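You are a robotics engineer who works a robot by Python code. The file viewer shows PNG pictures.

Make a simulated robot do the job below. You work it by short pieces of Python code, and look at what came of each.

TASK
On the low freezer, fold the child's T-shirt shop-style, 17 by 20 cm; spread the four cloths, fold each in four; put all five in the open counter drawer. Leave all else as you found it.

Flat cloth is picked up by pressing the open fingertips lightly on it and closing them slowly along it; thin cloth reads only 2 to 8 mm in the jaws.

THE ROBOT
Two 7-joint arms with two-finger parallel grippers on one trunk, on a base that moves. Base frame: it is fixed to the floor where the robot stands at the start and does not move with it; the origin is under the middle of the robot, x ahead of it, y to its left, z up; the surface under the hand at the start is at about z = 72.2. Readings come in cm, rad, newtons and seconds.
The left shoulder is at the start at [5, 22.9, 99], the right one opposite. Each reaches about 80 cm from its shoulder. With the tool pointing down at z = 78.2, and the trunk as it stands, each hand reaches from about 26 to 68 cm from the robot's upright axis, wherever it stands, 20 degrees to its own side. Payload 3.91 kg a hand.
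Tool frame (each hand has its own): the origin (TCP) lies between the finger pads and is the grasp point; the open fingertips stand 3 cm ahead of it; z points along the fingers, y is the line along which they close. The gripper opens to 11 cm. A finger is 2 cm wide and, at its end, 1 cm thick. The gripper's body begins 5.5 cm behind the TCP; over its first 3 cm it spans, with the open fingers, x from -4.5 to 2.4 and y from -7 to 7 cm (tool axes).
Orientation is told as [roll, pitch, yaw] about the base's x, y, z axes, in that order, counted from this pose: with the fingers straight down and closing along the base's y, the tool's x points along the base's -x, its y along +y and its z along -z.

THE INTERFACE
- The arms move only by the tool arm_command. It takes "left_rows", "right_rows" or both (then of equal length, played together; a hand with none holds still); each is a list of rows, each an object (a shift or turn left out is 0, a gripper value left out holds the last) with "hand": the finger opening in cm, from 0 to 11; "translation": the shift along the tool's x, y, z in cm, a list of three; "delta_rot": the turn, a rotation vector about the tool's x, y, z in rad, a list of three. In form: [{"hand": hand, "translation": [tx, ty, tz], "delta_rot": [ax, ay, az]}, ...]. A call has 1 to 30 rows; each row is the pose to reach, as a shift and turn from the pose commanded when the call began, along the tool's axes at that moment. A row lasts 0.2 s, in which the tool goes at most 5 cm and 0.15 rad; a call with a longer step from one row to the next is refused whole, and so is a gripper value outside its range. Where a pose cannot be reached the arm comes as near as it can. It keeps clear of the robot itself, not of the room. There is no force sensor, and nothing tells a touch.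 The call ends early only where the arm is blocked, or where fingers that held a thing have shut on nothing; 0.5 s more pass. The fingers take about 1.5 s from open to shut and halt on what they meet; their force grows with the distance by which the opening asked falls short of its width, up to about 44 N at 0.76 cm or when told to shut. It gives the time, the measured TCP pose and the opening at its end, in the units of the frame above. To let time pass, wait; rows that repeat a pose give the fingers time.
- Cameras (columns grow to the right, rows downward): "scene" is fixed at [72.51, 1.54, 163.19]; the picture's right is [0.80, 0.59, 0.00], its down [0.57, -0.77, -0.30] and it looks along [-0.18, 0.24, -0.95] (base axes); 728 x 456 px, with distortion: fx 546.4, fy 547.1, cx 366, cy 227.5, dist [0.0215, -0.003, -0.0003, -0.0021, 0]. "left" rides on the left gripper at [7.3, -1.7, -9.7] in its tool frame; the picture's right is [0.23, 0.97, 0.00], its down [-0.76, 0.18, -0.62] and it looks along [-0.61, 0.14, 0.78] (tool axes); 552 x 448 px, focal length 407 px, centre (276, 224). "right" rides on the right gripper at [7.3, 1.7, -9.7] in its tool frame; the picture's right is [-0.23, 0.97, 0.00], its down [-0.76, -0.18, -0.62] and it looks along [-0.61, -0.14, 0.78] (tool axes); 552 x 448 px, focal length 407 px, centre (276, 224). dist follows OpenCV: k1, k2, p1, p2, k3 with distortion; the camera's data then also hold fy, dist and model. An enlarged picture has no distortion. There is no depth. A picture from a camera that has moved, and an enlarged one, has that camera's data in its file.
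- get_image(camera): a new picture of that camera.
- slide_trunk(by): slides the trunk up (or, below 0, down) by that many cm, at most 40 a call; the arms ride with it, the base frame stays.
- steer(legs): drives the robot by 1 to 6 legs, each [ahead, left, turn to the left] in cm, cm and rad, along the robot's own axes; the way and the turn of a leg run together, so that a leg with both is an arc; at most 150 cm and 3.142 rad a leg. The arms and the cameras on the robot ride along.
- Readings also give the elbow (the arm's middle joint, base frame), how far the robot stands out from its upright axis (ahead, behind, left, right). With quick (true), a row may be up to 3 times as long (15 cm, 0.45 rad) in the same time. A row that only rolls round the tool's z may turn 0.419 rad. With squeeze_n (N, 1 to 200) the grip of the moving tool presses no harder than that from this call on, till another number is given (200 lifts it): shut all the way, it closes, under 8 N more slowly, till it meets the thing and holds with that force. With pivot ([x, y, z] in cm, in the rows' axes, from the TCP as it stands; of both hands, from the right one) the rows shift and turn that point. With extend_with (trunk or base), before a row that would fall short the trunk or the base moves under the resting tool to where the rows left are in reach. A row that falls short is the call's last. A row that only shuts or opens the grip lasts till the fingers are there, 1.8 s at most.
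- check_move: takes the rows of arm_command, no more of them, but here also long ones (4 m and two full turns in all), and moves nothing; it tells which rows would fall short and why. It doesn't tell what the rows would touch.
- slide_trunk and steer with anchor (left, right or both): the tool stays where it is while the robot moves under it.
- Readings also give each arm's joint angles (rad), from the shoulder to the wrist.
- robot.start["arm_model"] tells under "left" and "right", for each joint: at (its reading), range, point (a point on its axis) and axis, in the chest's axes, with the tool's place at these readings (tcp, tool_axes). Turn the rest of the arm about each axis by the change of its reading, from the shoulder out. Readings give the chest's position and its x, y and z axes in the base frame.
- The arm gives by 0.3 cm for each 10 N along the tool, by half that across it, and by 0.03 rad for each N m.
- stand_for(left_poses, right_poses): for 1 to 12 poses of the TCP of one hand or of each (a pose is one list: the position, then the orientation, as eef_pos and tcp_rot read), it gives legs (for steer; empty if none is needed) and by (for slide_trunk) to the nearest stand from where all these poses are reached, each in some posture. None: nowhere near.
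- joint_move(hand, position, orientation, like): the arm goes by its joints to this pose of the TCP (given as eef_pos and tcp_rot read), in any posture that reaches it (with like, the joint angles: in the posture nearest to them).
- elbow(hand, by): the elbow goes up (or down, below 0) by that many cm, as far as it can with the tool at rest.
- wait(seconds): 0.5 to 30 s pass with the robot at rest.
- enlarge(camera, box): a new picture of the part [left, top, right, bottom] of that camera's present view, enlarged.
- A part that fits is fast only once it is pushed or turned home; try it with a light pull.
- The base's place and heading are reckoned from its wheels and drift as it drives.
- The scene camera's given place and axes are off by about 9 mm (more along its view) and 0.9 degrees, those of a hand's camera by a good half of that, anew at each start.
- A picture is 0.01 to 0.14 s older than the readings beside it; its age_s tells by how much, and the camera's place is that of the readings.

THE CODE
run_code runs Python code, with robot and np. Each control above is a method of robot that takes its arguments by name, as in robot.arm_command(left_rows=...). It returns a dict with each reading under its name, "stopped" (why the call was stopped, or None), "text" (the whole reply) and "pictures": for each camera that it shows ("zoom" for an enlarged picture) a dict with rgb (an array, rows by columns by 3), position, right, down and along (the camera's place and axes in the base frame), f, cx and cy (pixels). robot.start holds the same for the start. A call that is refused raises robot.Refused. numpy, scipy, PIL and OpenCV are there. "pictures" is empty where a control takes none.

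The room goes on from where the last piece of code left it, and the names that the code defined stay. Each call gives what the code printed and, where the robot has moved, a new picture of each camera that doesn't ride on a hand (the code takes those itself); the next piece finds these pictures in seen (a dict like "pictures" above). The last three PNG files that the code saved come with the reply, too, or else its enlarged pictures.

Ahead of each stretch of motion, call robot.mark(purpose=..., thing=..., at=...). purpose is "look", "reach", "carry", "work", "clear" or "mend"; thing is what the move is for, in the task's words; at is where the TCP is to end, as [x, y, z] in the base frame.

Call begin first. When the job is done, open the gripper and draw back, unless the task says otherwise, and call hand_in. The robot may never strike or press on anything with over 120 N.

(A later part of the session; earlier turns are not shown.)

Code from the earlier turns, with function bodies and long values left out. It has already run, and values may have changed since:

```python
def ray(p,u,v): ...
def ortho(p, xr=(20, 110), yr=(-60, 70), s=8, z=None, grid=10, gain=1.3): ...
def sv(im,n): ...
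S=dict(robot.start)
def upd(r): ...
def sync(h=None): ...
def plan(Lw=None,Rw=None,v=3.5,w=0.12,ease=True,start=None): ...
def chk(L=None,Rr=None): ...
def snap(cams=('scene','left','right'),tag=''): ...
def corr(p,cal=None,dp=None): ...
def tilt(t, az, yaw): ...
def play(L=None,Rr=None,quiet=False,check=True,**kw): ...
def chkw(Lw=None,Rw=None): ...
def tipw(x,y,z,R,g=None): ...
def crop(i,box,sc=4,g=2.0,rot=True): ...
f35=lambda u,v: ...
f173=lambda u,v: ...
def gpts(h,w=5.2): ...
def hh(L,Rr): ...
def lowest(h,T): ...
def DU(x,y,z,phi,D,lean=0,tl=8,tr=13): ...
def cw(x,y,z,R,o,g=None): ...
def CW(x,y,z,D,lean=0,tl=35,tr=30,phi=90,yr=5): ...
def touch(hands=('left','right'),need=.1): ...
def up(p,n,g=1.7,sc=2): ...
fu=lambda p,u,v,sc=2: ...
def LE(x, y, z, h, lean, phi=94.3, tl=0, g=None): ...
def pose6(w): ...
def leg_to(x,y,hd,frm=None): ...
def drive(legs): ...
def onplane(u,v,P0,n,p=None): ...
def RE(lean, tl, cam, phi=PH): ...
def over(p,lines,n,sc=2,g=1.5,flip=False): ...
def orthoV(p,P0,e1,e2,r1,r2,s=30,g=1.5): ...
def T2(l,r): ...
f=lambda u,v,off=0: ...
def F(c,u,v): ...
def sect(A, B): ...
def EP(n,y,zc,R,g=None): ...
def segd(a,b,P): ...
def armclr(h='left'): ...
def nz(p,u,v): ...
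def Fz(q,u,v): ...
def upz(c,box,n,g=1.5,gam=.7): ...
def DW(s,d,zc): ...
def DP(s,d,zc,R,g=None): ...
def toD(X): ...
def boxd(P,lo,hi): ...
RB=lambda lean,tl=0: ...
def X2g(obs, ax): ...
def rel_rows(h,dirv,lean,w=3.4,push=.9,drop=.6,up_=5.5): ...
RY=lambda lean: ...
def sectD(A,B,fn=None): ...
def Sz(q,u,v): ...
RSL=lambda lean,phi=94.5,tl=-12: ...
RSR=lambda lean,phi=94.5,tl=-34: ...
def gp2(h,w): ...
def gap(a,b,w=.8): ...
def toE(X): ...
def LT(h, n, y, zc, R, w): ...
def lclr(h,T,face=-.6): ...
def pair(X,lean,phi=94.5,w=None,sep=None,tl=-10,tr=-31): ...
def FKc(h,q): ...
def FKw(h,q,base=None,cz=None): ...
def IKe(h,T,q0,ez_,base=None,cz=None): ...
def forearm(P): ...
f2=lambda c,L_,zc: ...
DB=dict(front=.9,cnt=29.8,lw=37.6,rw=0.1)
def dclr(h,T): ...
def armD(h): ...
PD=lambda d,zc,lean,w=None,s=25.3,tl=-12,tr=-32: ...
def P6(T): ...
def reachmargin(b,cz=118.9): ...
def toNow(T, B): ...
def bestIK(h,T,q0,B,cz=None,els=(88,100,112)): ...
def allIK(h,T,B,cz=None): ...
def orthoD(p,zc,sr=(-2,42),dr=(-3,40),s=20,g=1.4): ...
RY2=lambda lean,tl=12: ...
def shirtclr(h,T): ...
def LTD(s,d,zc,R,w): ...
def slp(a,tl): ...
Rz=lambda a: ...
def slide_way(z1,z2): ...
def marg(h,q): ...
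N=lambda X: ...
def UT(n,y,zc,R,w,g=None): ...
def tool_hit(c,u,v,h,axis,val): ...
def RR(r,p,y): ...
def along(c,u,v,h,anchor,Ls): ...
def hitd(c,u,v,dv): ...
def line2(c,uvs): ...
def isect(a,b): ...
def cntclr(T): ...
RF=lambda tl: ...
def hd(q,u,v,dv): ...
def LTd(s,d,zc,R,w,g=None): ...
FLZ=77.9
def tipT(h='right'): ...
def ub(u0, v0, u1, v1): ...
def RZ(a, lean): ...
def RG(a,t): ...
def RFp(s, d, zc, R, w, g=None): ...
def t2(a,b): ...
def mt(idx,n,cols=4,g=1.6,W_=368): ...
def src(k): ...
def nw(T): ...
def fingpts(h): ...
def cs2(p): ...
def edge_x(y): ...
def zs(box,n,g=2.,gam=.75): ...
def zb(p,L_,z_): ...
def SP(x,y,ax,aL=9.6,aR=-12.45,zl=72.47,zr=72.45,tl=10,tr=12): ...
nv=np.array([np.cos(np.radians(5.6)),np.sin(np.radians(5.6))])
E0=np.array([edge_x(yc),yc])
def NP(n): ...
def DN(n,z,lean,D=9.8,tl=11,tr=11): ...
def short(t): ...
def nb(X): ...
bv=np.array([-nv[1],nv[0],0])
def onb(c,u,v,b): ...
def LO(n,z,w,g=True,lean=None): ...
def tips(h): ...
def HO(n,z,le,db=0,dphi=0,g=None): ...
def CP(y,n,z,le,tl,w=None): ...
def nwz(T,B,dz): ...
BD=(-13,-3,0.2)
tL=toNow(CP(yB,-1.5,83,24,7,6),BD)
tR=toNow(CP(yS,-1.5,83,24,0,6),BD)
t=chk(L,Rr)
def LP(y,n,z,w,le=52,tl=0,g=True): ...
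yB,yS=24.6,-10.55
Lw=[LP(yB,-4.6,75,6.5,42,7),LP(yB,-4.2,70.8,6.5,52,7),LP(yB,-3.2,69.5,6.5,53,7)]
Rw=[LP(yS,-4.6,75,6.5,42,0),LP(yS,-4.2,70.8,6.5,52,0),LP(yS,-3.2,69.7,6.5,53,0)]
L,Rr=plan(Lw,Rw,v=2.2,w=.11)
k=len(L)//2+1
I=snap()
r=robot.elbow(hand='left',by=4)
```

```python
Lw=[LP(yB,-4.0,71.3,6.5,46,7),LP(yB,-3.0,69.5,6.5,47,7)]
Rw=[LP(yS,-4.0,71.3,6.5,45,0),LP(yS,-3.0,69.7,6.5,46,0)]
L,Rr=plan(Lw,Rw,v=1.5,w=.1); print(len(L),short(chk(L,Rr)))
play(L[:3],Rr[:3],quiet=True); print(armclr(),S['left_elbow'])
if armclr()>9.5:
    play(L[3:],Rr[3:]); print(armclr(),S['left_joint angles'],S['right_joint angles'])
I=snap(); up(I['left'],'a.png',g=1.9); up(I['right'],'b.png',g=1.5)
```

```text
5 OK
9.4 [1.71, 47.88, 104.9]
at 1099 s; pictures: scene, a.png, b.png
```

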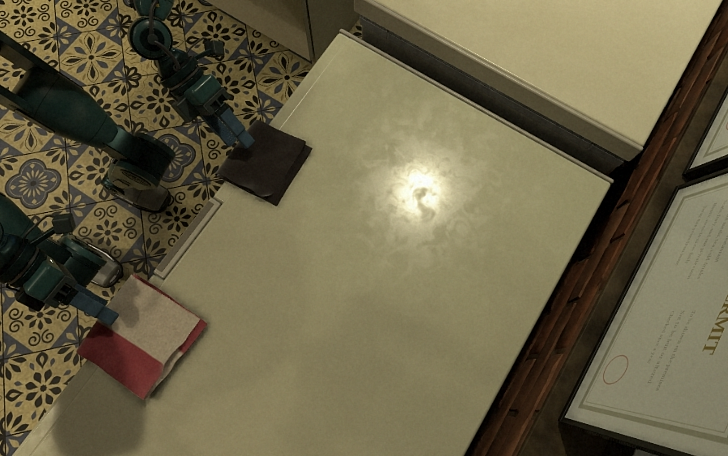

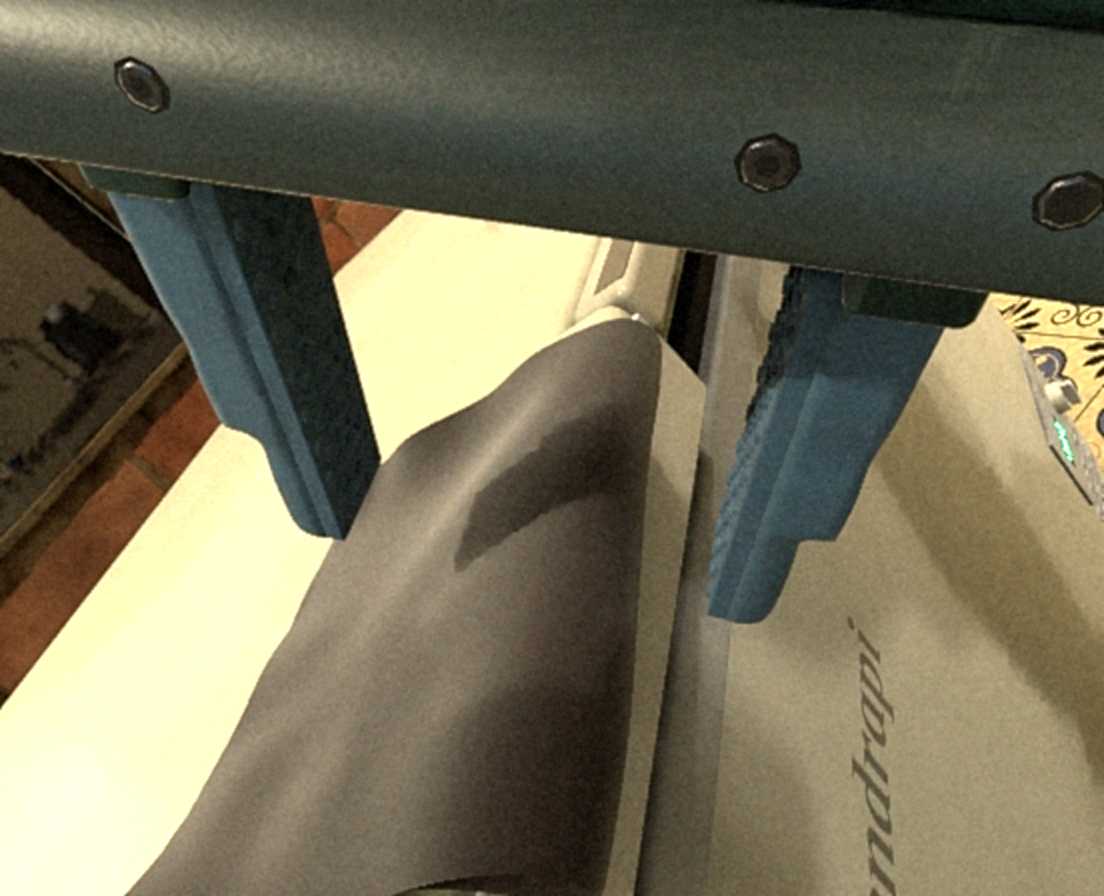

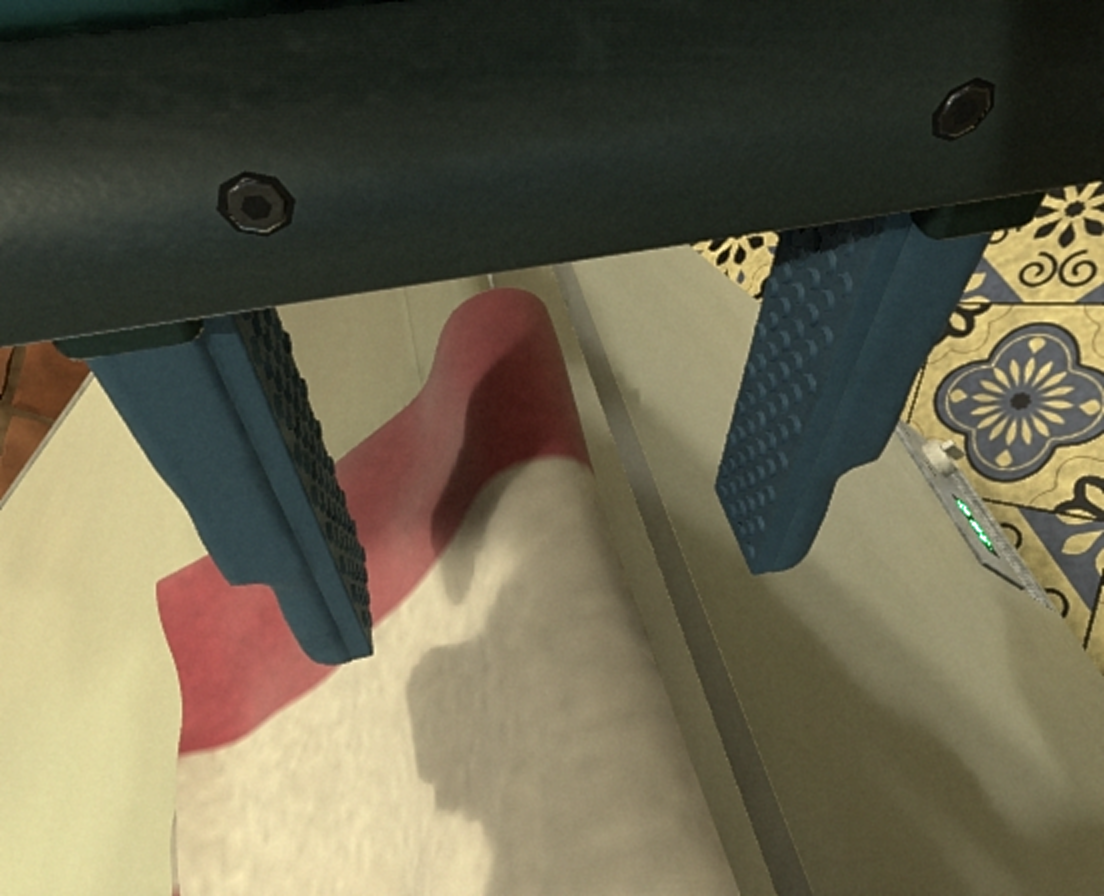

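```python
r=robot.elbow(hand='left',by=2.5); upd(r); print(r['stopped'],S['left_elbow'],armclr(),S['left_joint angles'])
cl=corr(I['left']); cr=corr(I['right']); bB=nb([edge_x(yB),yB])[1]; bS=nb([edge_x(yS),yS])[1]; print(bB,bS,nb([edge_x(yB),yB]))
def graze(c,p1,p2,b):
    # line in the (n,z) plane at lateral b that the silhouette plane cuts: z at some n
    d1=ray(*F(c,*p1)); d2=ray(*F(c,*p2)); N_=np.cross(d1,d2); o=[]
    for n_ in(-2.6,-2.3,-2.0,-1.5,-.5):
        X=np.r_[E0+n_*nv,0]+b*bv; z_=c['position'][2]-((X[:2]-c['position'][:2])@N_[:2])/N_[2]; o.append((n_,round(z_,2)))
    return o
print('brown',graze(cl,(661,350),(607,890),bB)); print('striped',graze(cr,(560,330),(735,880),bS))
print('lid lower edge L',graze(cl,(705,390),(637,890),bB),'R',graze(cr,(556,270),(770,885),bS))
print(tips('left'),tips('right'))
```

```text
None [3.5, 47.1, 107.11] 11.3 [1.592, 0.876, -2.353, 2.131, 0.051, -0.853, 0.387]
35.37 0.05 [-0.02, 35.37]
brown [(-2.6, np.float64(71.5)), (-2.3, np.float64(71.19)), (-2.0, np.float64(70.88)), (-1.5, np.float64(70.36)), (-0.5, np.float64(69.32))]
striped [(-2.6, np.float64(72.77)), (-2.3, np.float64(72.28)), (-2.0, np.float64(71.8)), (-1.5, np.float64(70.99)), (-0.5, np.float64(69.38))]
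lid lower edge L [(-2.6, np.float64(70.41)), (-2.3, np.float64(70.09)), (-2.0, np.float64(69.77)), (-1.5, np.float64(69.23)), (-0.5, np.float64(68.16))] R [(-2.6, np.float64(72.01)), (-2.3, np.float64(71.49)), (-2.0, np.float64(70.96)), (-1.5, np.float64(70.09)), (-0.5, np.float64(68.34))]
[[0.52, 35.42, np.float64(75.75)], [-3.96, 35.41, np.float64(71.09)]] [[0.69, 0.1, np.float64(75.65)], [-3.84, 0.08, np.float64(71.1)]]
at 1100 s; pictures: scene
```

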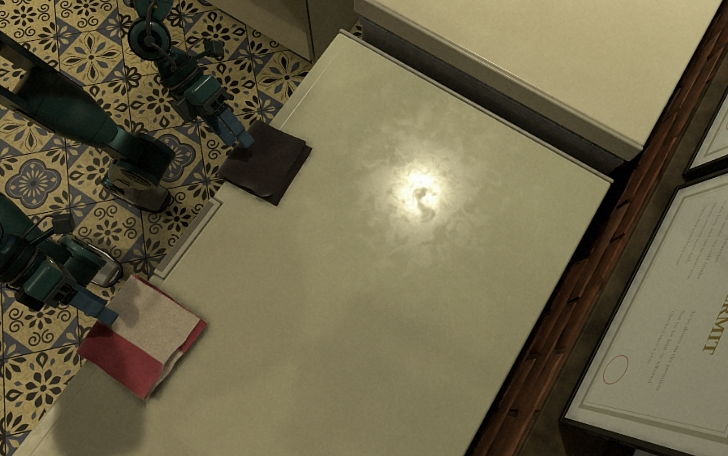

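```python
Lw=[LP(yB,-3.4,69.9,6.5,47,7),LP(yB,-2.4,69.45,6.5,47,7),LP(yB,-1.4,69.4,6.5,47,7),LP(yB,-1.0,69.7,6.3,47,7)]
Rw=[LP(yS,-3.4,70.3,6.5,46,0),LP(yS,-2.4,70.1,6.5,46,0),LP(yS,-1.4,70.1,6.5,46,0),LP(yS,-.95,70.3,6.2,46,0)]
CL=[(70.4,5.3),(71.1,4.4),(71.8,3.6),(72.5,2.9),(73.1,2.2),(73.5,1.5),(73.8,.7),(74,0),(74,0),(74,0)]
L2=[LP(yB,-1.0+.03*i,z_,w_,47,7) for i,(z_,w_) in enumerate(CL)]; R2=[LP(yS,-.95+.03*i,z_+.5-.04*i,w_,46,0) for i,(z_,w_) in enumerate(CL)]
play(Lw+L2[:3],Rw+R2[:3],quiet=True); print(armclr(),tips('left'),tips('right'))
I=snap(('left','right')); up(I['left'],'a.png',g=1.9); up(I['right'],'b.png',g=1.5)
```

```text
10.0 [[1.51, 35.46, np.float64(74.43)], [-0.98, 35.45, np.float64(71.77)]] [[1.5, 0.01, np.float64(74.72)], [-0.96, 0.02, np.float64(72.17)]]
at 1102 s; pictures: scene, a.png, b.png
```

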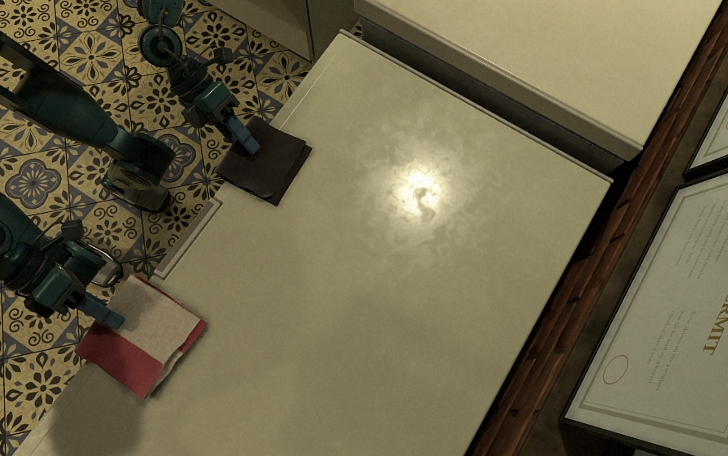

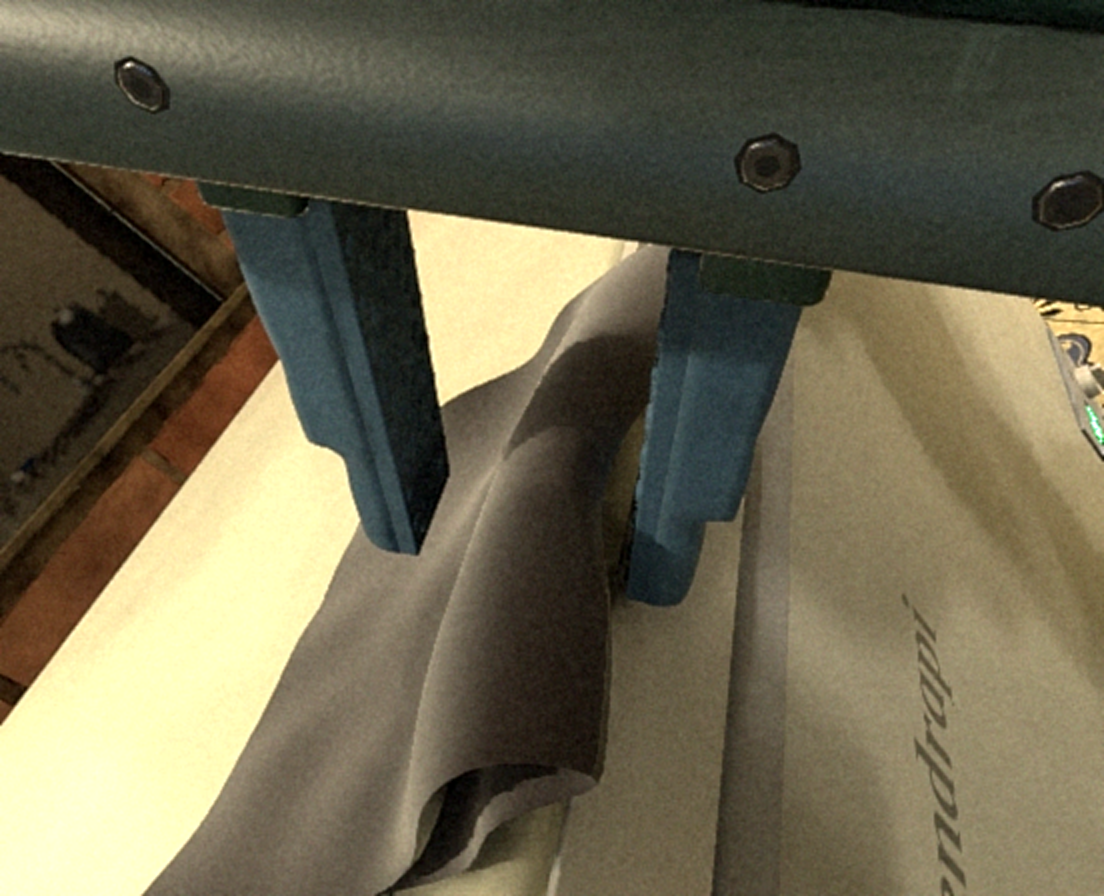

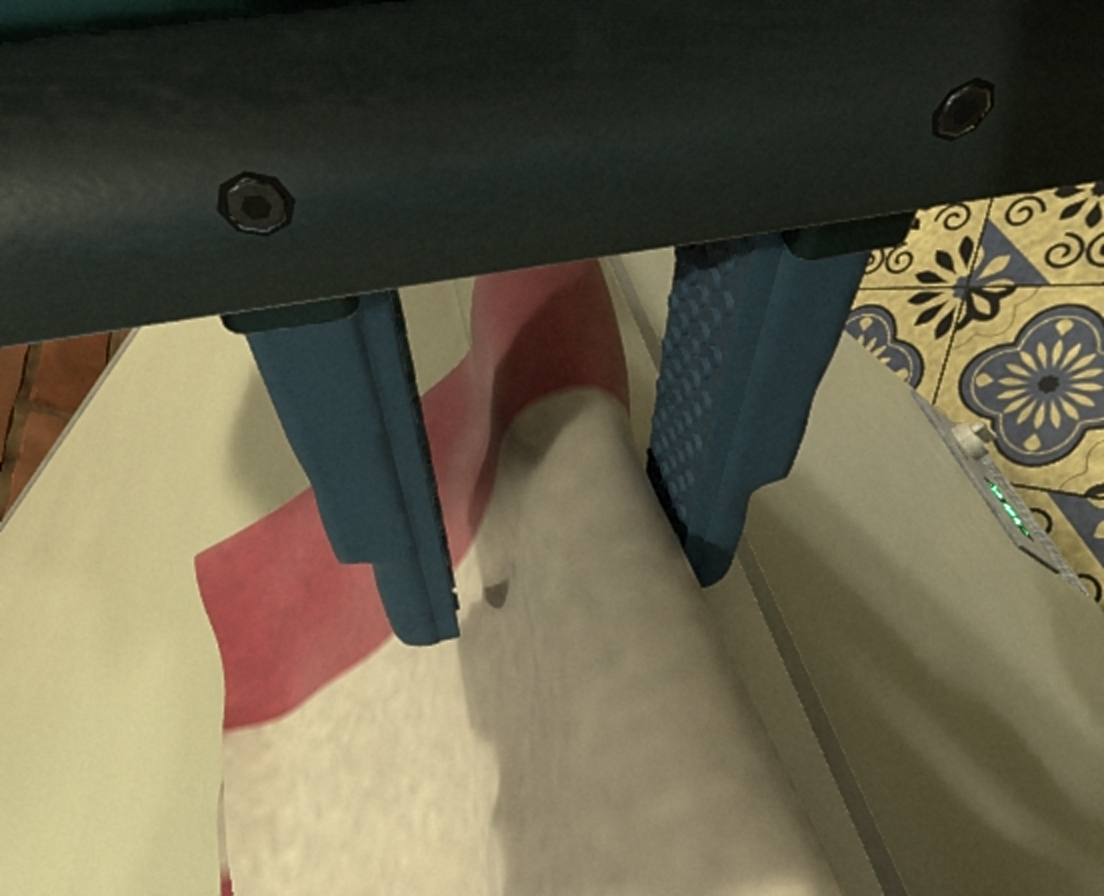

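```python
play(L2[3:],R2[3:])
I=snap(); up(I['left'],'a.png',g=1.9); up(I['right'],'b.png',g=1.5)
sv(ortho(cs2(I['scene']),(24,52),(-22,36),s=18,z=72.8,grid=2,gain=1.8),'o.png')
```

```text
left pos [28.22 24.69 76.05] rpy [ 47.2  -4.8 -89.4] w 0.38 err [-0.02  0.01  0.05] aerr 0.003 elb [2.0, 47.8, 105.1]
  right pos [ 31.76 -10.88  76.15] rpy [ 46.1  -0.1 -84.4] w 1.03 err [-0.05 -0.06 -0.04] aerr 0.003 elb [25.6, -35.1, 107.4]
  t 1103.8 chest [-12.98, -2.94, 108.04] base [-13.16, -2.97, 0.194]
at 1104 s; pictures: scene, a.png, b.png, o.png
```

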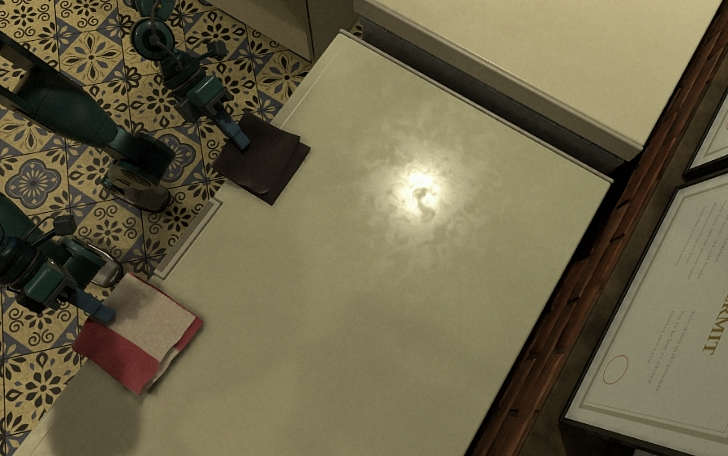

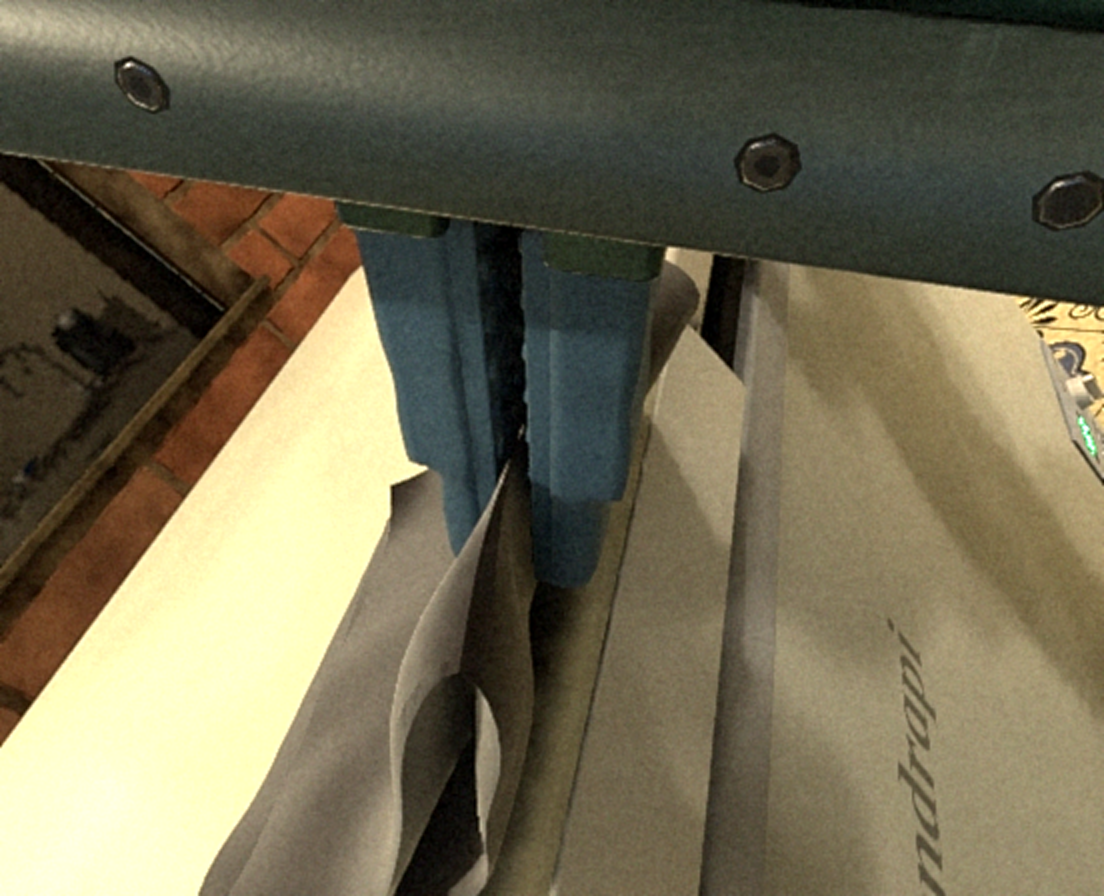

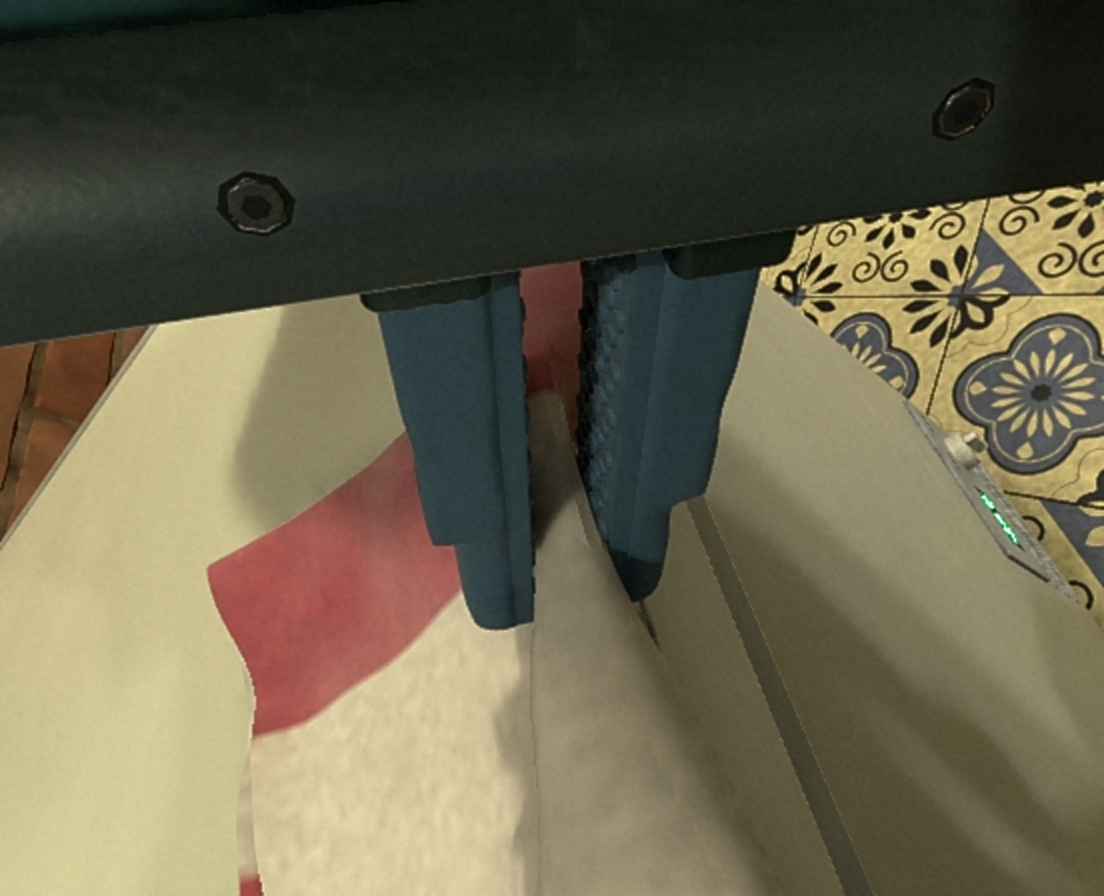

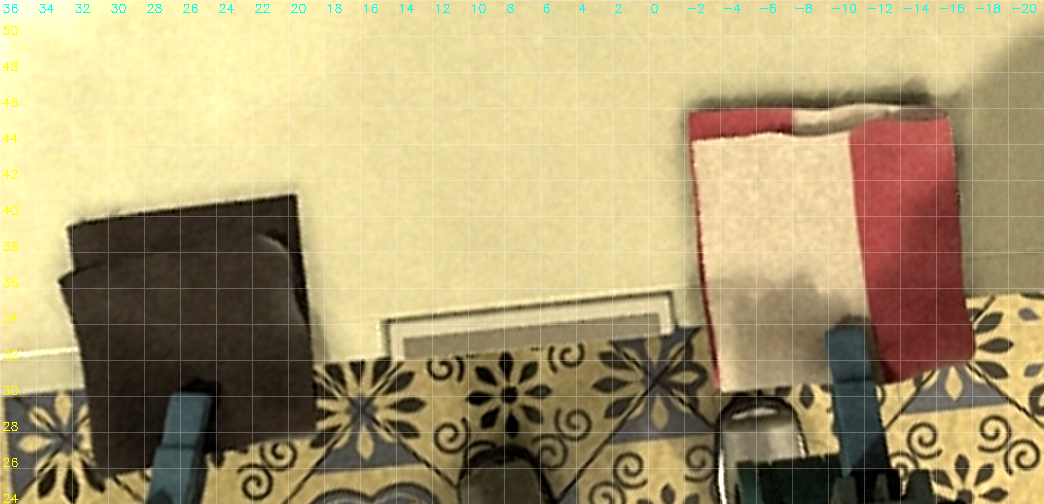

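```python
robot.mark(purpose='mend',thing='striped cloth (grip stopped wide on the spine)',at=list(np.round(LP(yS,0,74,0,46,0)[0],1)))
T=[LP(yS,n_,z_,w_,46,0) for n_,z_,w_ in((-1.0,73.8,1.8),(-1.0,73.7,2.7),(-.9,73.65,3.3),(-.5,73.6,3.3),(-.1,73.6,3.3))]
play(None,T,quiet=True)
I=snap(('right',)); up(I['right'],'a.png',g=1.5)
T=[LP(yS,n_,z_,w_,46,0) for n_,z_,w_ in((-.1,73.6,2.5),(-.1,73.6,1.6),(-.05,73.7,.7),(0.1,73.9,0),(.1,73.9,0),(.1,73.9,0))]
play(None,T)
I=snap(('scene','right')); up(I['right'],'b.png',g=1.5)
pz=zs([50,260,250,420],'c.png',1.6,.75)
```

```text
left pos [28.22 24.7  76.05] rpy [ 47.2  -4.8 -89.4] w 0.38 err [-0.02  0.02  0.05] aerr 0.003 elb [2.0, 47.8, 105.09]
  right pos [ 32.59 -10.75  75.85] rpy [ 46.   -0.1 -84.3] w 0.85 err [ 0.  -0.  -0.1] aerr 0.002 elb [25.5, -35.31, 107.0]
  t 1106.5 chest [-13.02, -2.94, 107.98] base [-13.16, -2.97, 0.194]
at 1107 s; pictures: scene, a.png, b.png, c.png
```

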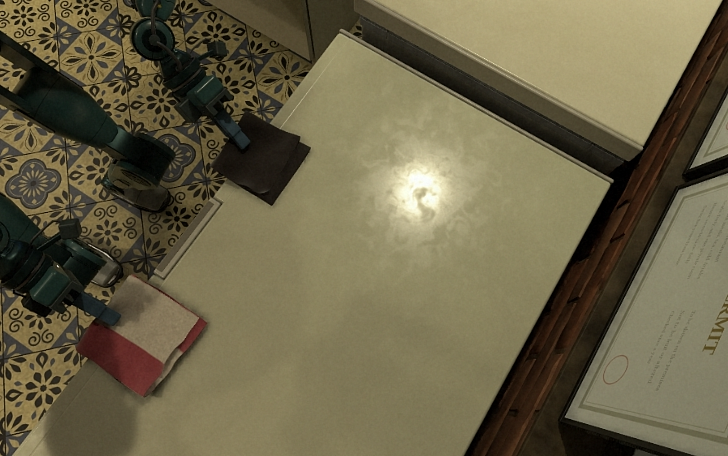

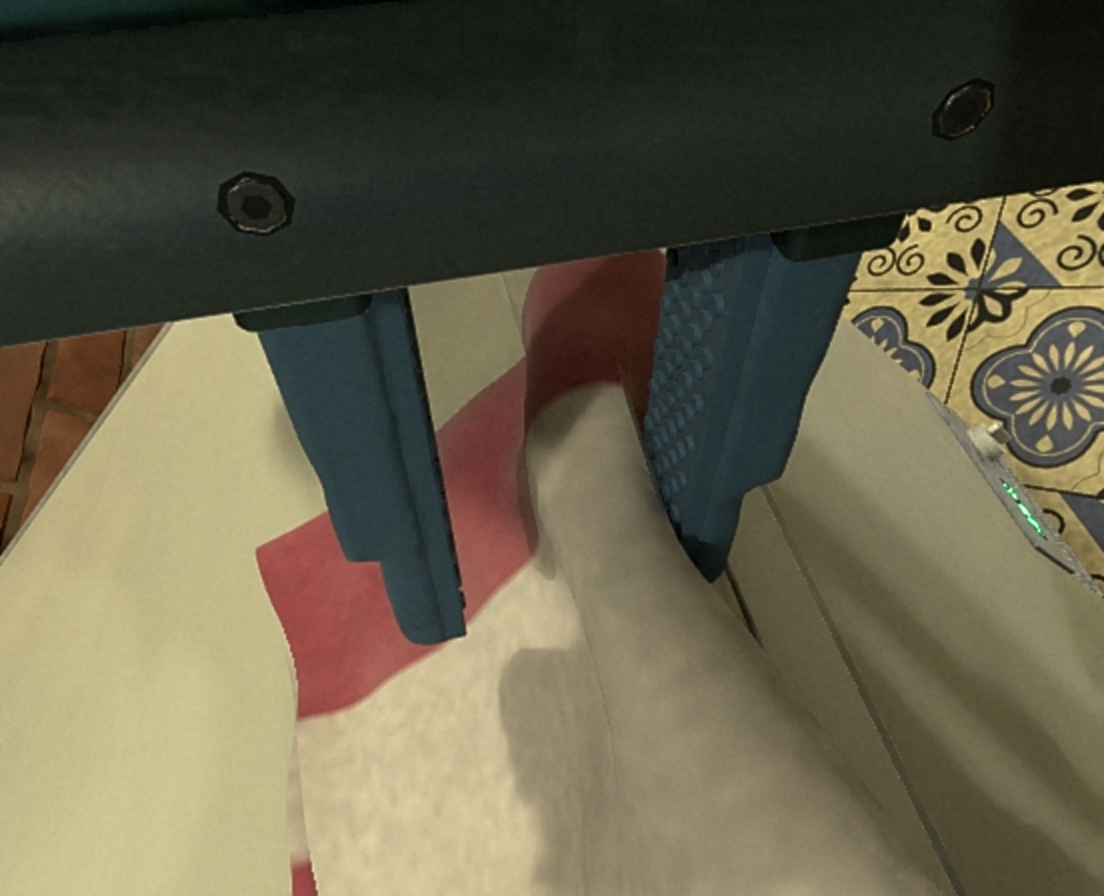

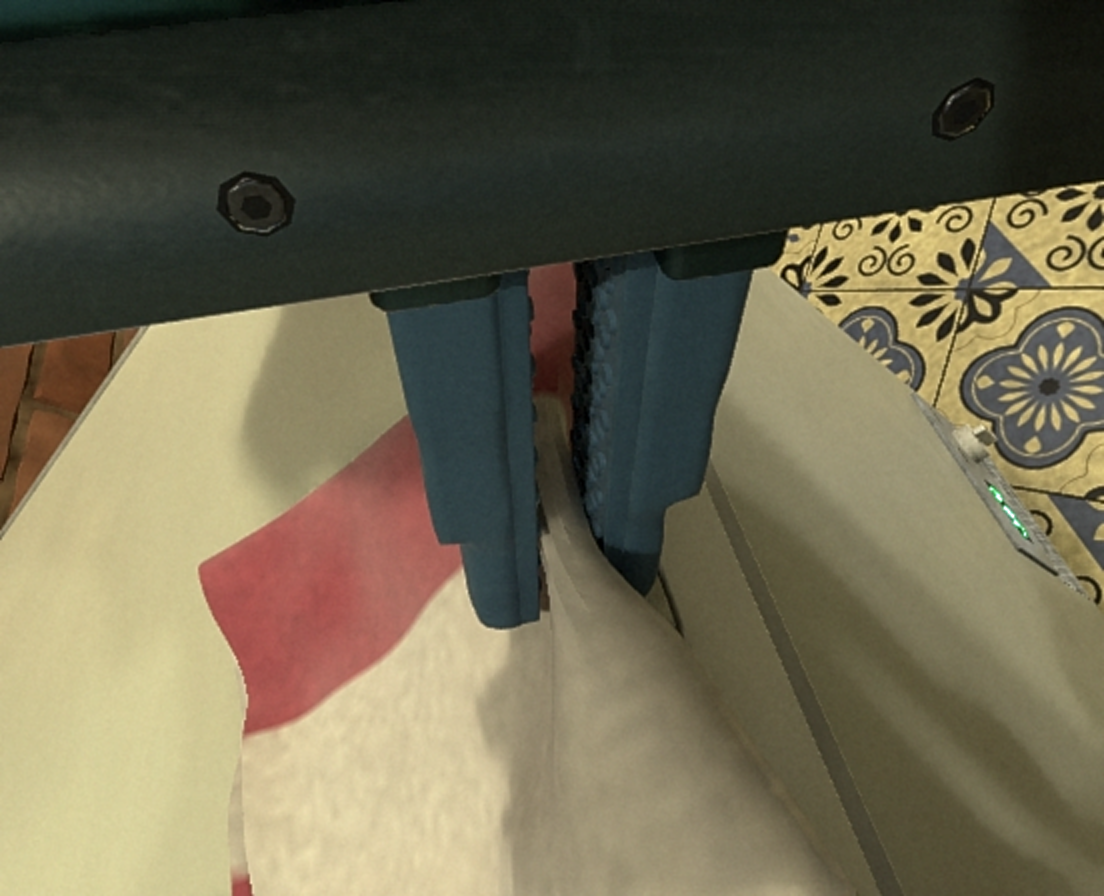

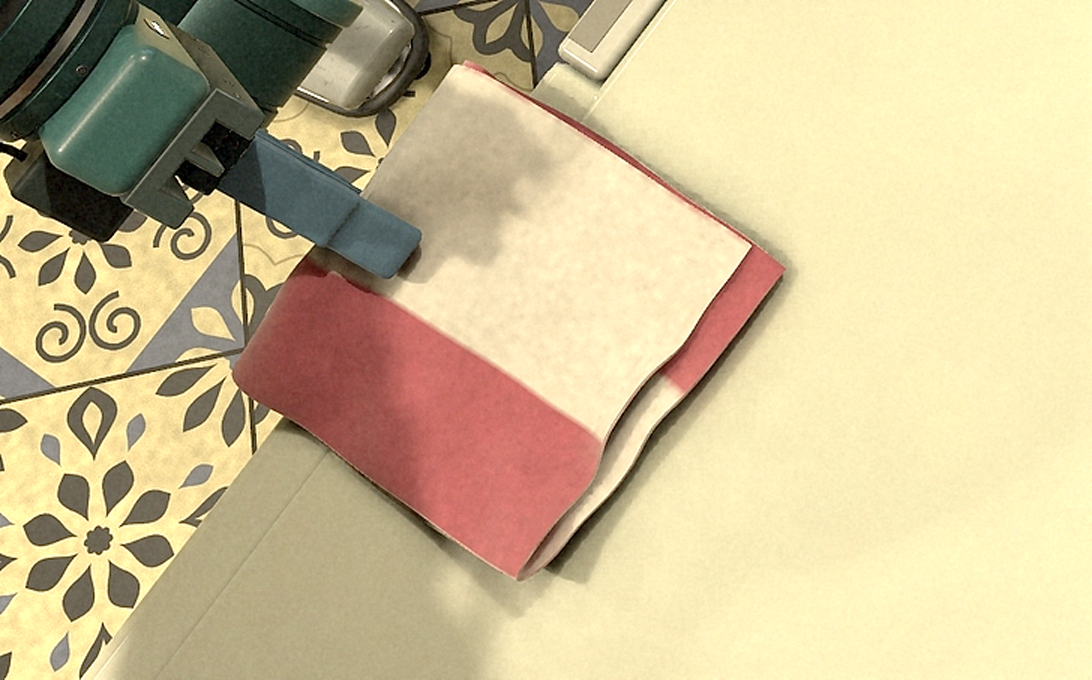

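```python
T=[LP(yS,n_,z_,w_,le,0) for n_,z_,w_,le in((-.3,73.7,1.7,46),(-.8,73.4,2.6,45),(-1.1,73.0,3.2,44),(-1.1,72.6,3.3,43),(-1.1,72.6,2.5,43),(-1.15,72.65,1.6,43),(-1.1,72.8,.8,43),(-.9,73.1,0,43),(-.9,73.1,0,43),(-.9,73.1,0,43))]
play(None,T)
I=snap(('scene','right')); up(I['right'],'b.png',g=1.5)
pz=zs([50,260,250,420],'c.png',1.6,.75)
```

```text
left pos [28.21 24.71 76.04] rpy [ 47.2  -4.8 -89.4] w 0.38 err [-0.03  0.03  0.04] aerr 0.003 elb [2.0, 47.8, 105.09]
  right pos [ 31.72 -10.81  75.45] rpy [ 43.6   0.  -84.3] w 0.4 err [0.02 0.02 0.19] aerr 0.011 elb [25.19, -35.82, 106.42]
  t 1109.1 chest [-13.03, -2.93, 108.14] base [-13.16, -2.97, 0.194]
at 1109 s; pictures: scene, b.png, c.png
```

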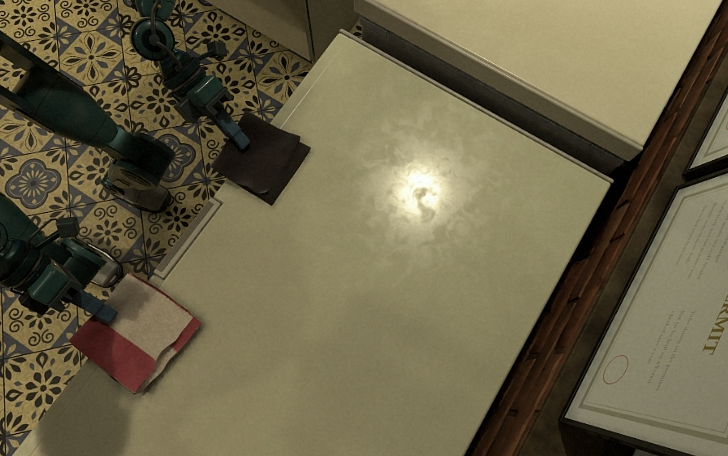

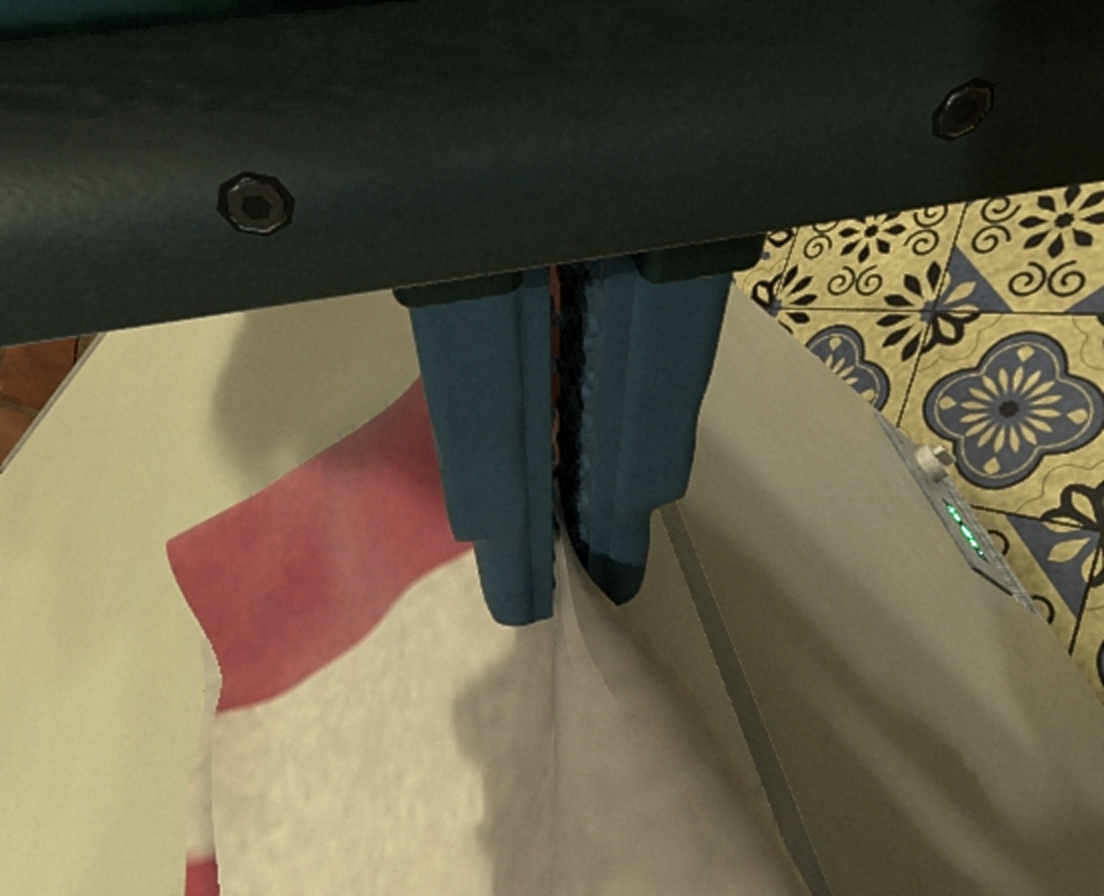

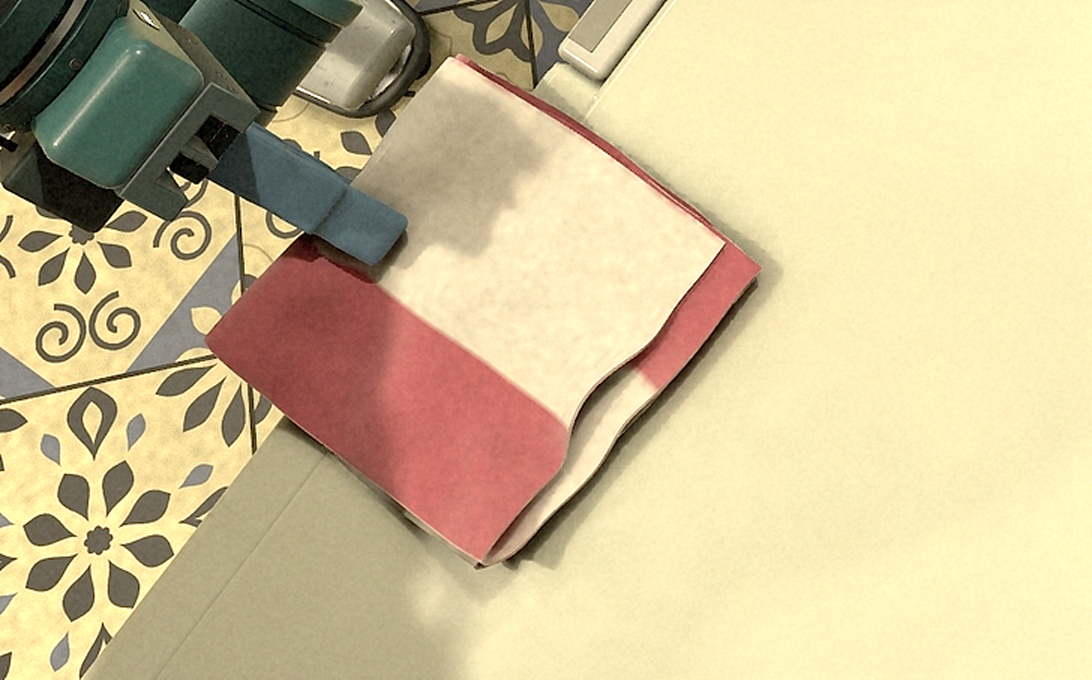

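```python
B3=(-21.36,6.04,1.658); dzz=118.4-S['chest position'][2]
robot.mark(purpose='carry',thing='folded striped and brown cloths to the drawer',at=list(np.round(DP(8.3,15.5,81,RB(24))[0],1)))
tL=nwz(DP(36,4,107.5,RB(22,7)),B3,dzz); tR=nwz(DP(8.3,15,107.5,RB(24)),B3,dzz); print(np.round(tL[0],1),np.round(tR[0],1))
Lw=[CP(yB,-.8,78,43,7),CP(yB+.3,-1,87,32,7),tL]; Rw=[CP(yS,-.8,77.5,41,0),CP(yS,-.5,87,32,0),tR]
L,Rr=plan(Lw,Rw,v=2.4,w=.1); t=chk(L,Rr); print(len(L),short(t),hh(L,Rr).min())
if 'every row' in t:
    play(L,Rr); print(armclr())
    I=snap(); up(I['left'],'a.png',g=1.9); up(I['right'],'b.png',g=1.5)
    pz=zs([0,180,260,400],'c.png',1.7,.75)
```

```text
[ 19.8  25.2 100. ] [36.4  0.  99.9]
14 OK 15.0
  left pos [ 19.73  25.22 100.04] rpy [ 22.2  -6.3 -80.7] w 0.36 err [-0.08  0.04  0.09] aerr 0.004 elb [-6.37, 49.4, 117.7]
  right pos [36.27  0.05 99.93] rpy [ 24.   0. -78.] w 0.34 err [-0.08  0.01 -0.  ] aerr 0.002 elb [23.5, -30.79, 121.8]
  t 1112.4 chest [-13.0, -2.94, 108.14] base [-13.16, -2.97, 0.194]
25.8
at 1113 s; pictures: scene, a.png, b.png, c.png
```

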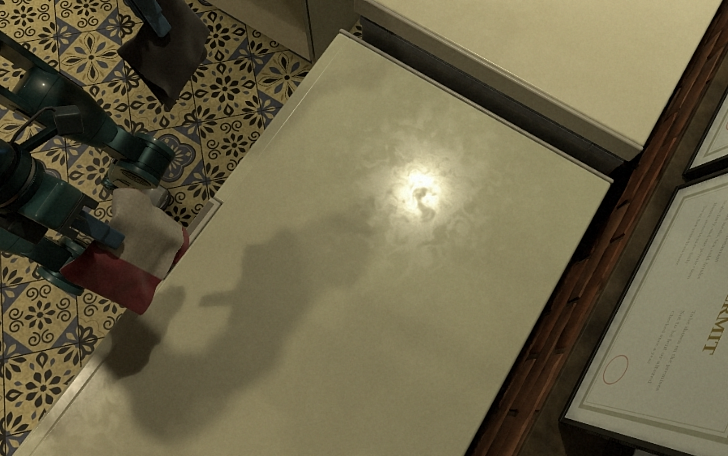

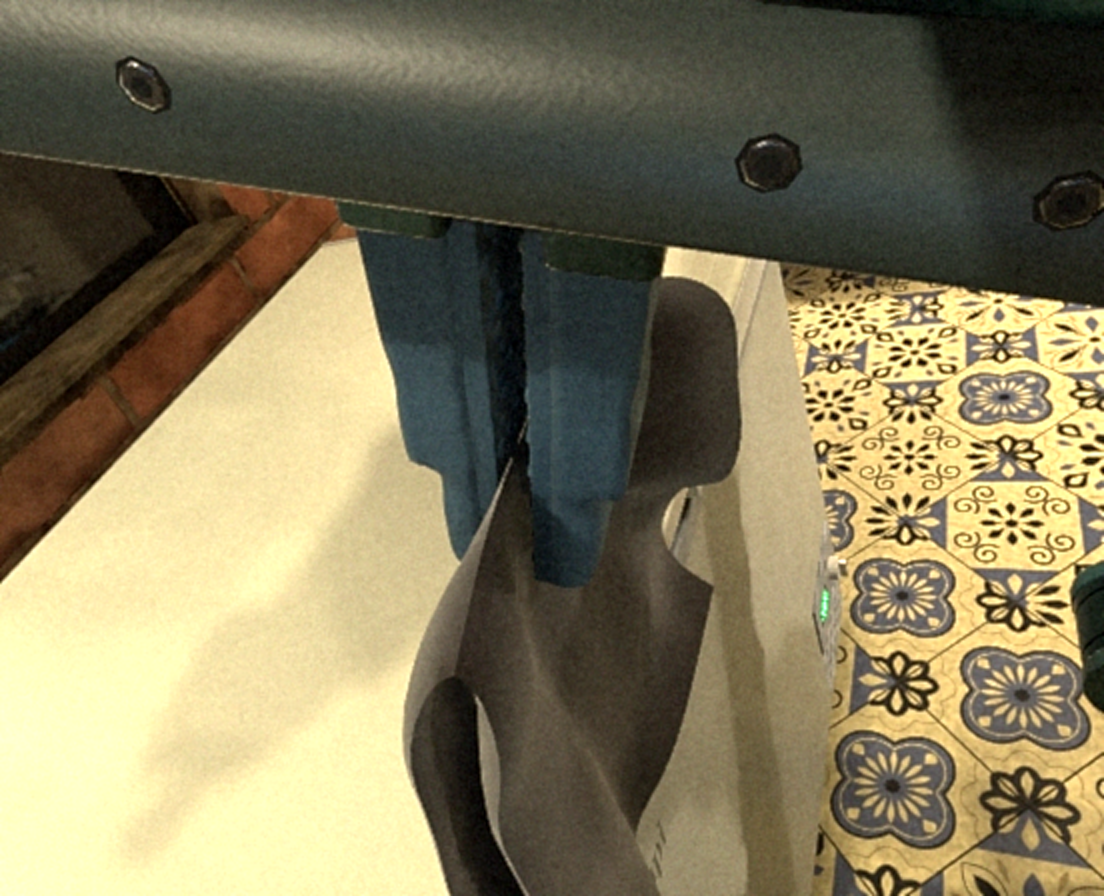

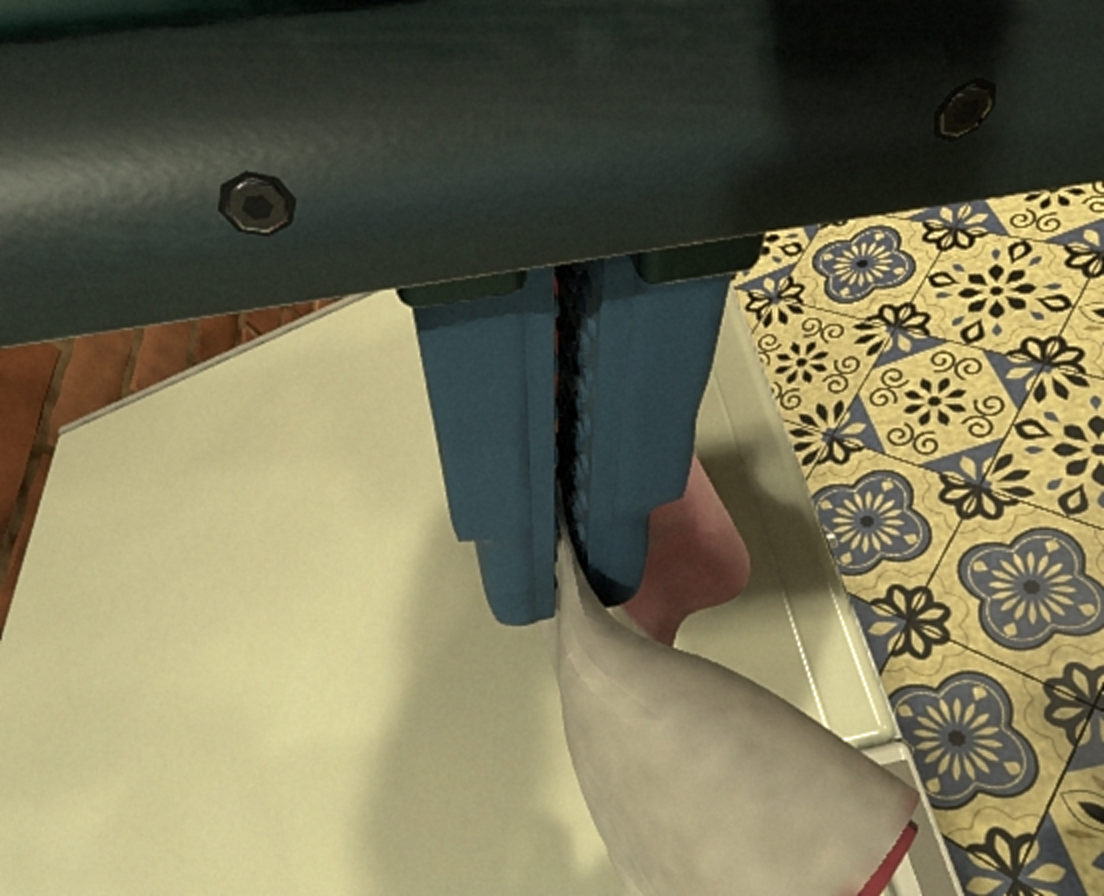

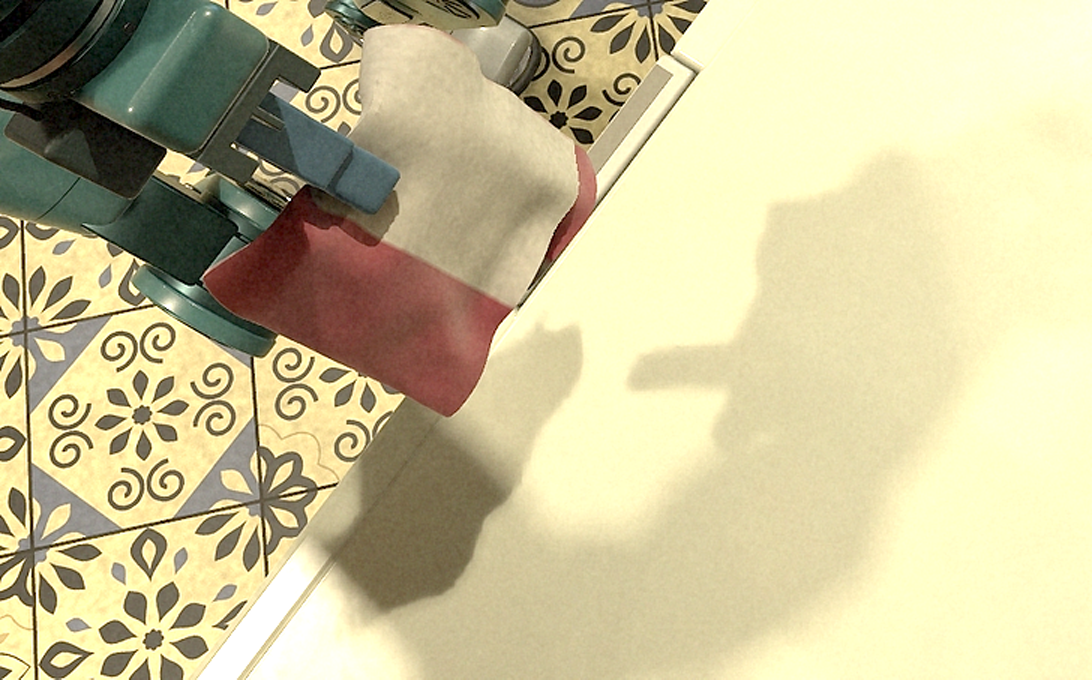

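```python
r=robot.slide_trunk(by=float(round(dzz,1))); upd(r); sync(); print(r['stopped'])
r=drive([leg_to(B3[0],B3[1],np.degrees(B3[2]))])
I=snap(); up(I['left'],'a.png',g=1.5); up(I['right'],'b.png',g=1.3)
print(DB,FLZ)
```

```text
None
None : [[-0.0963, 0.9954, 0.0], [-0.9954, -0.0963, -0.0002], [-0.0002, 0.0, 1.0]]
  left pos [-46.05  41.63 110.24] rpy [22.1 -6.3  3.5] w 0.36 err [0. 0. 0.] aerr 0.000 elb [-72.81, 18.01, 127.9]
  right pos [-19.28  55.45 110.17] rpy [24.  -0.   6.1] w 0.34 err [0. 0. 0.] aerr 0.000 elb [10.2, 39.72, 132.1]
  t 1119.1 chest [-21.37, 6.15, 118.48] base [-21.69, 6.04, 1.666]
{'front': 0.85, 'cnt': 27.7, 'lw': 37.2, 'rw': 0.2} 77.9
at 1120 s; pictures: scene, a.png, b.png
```

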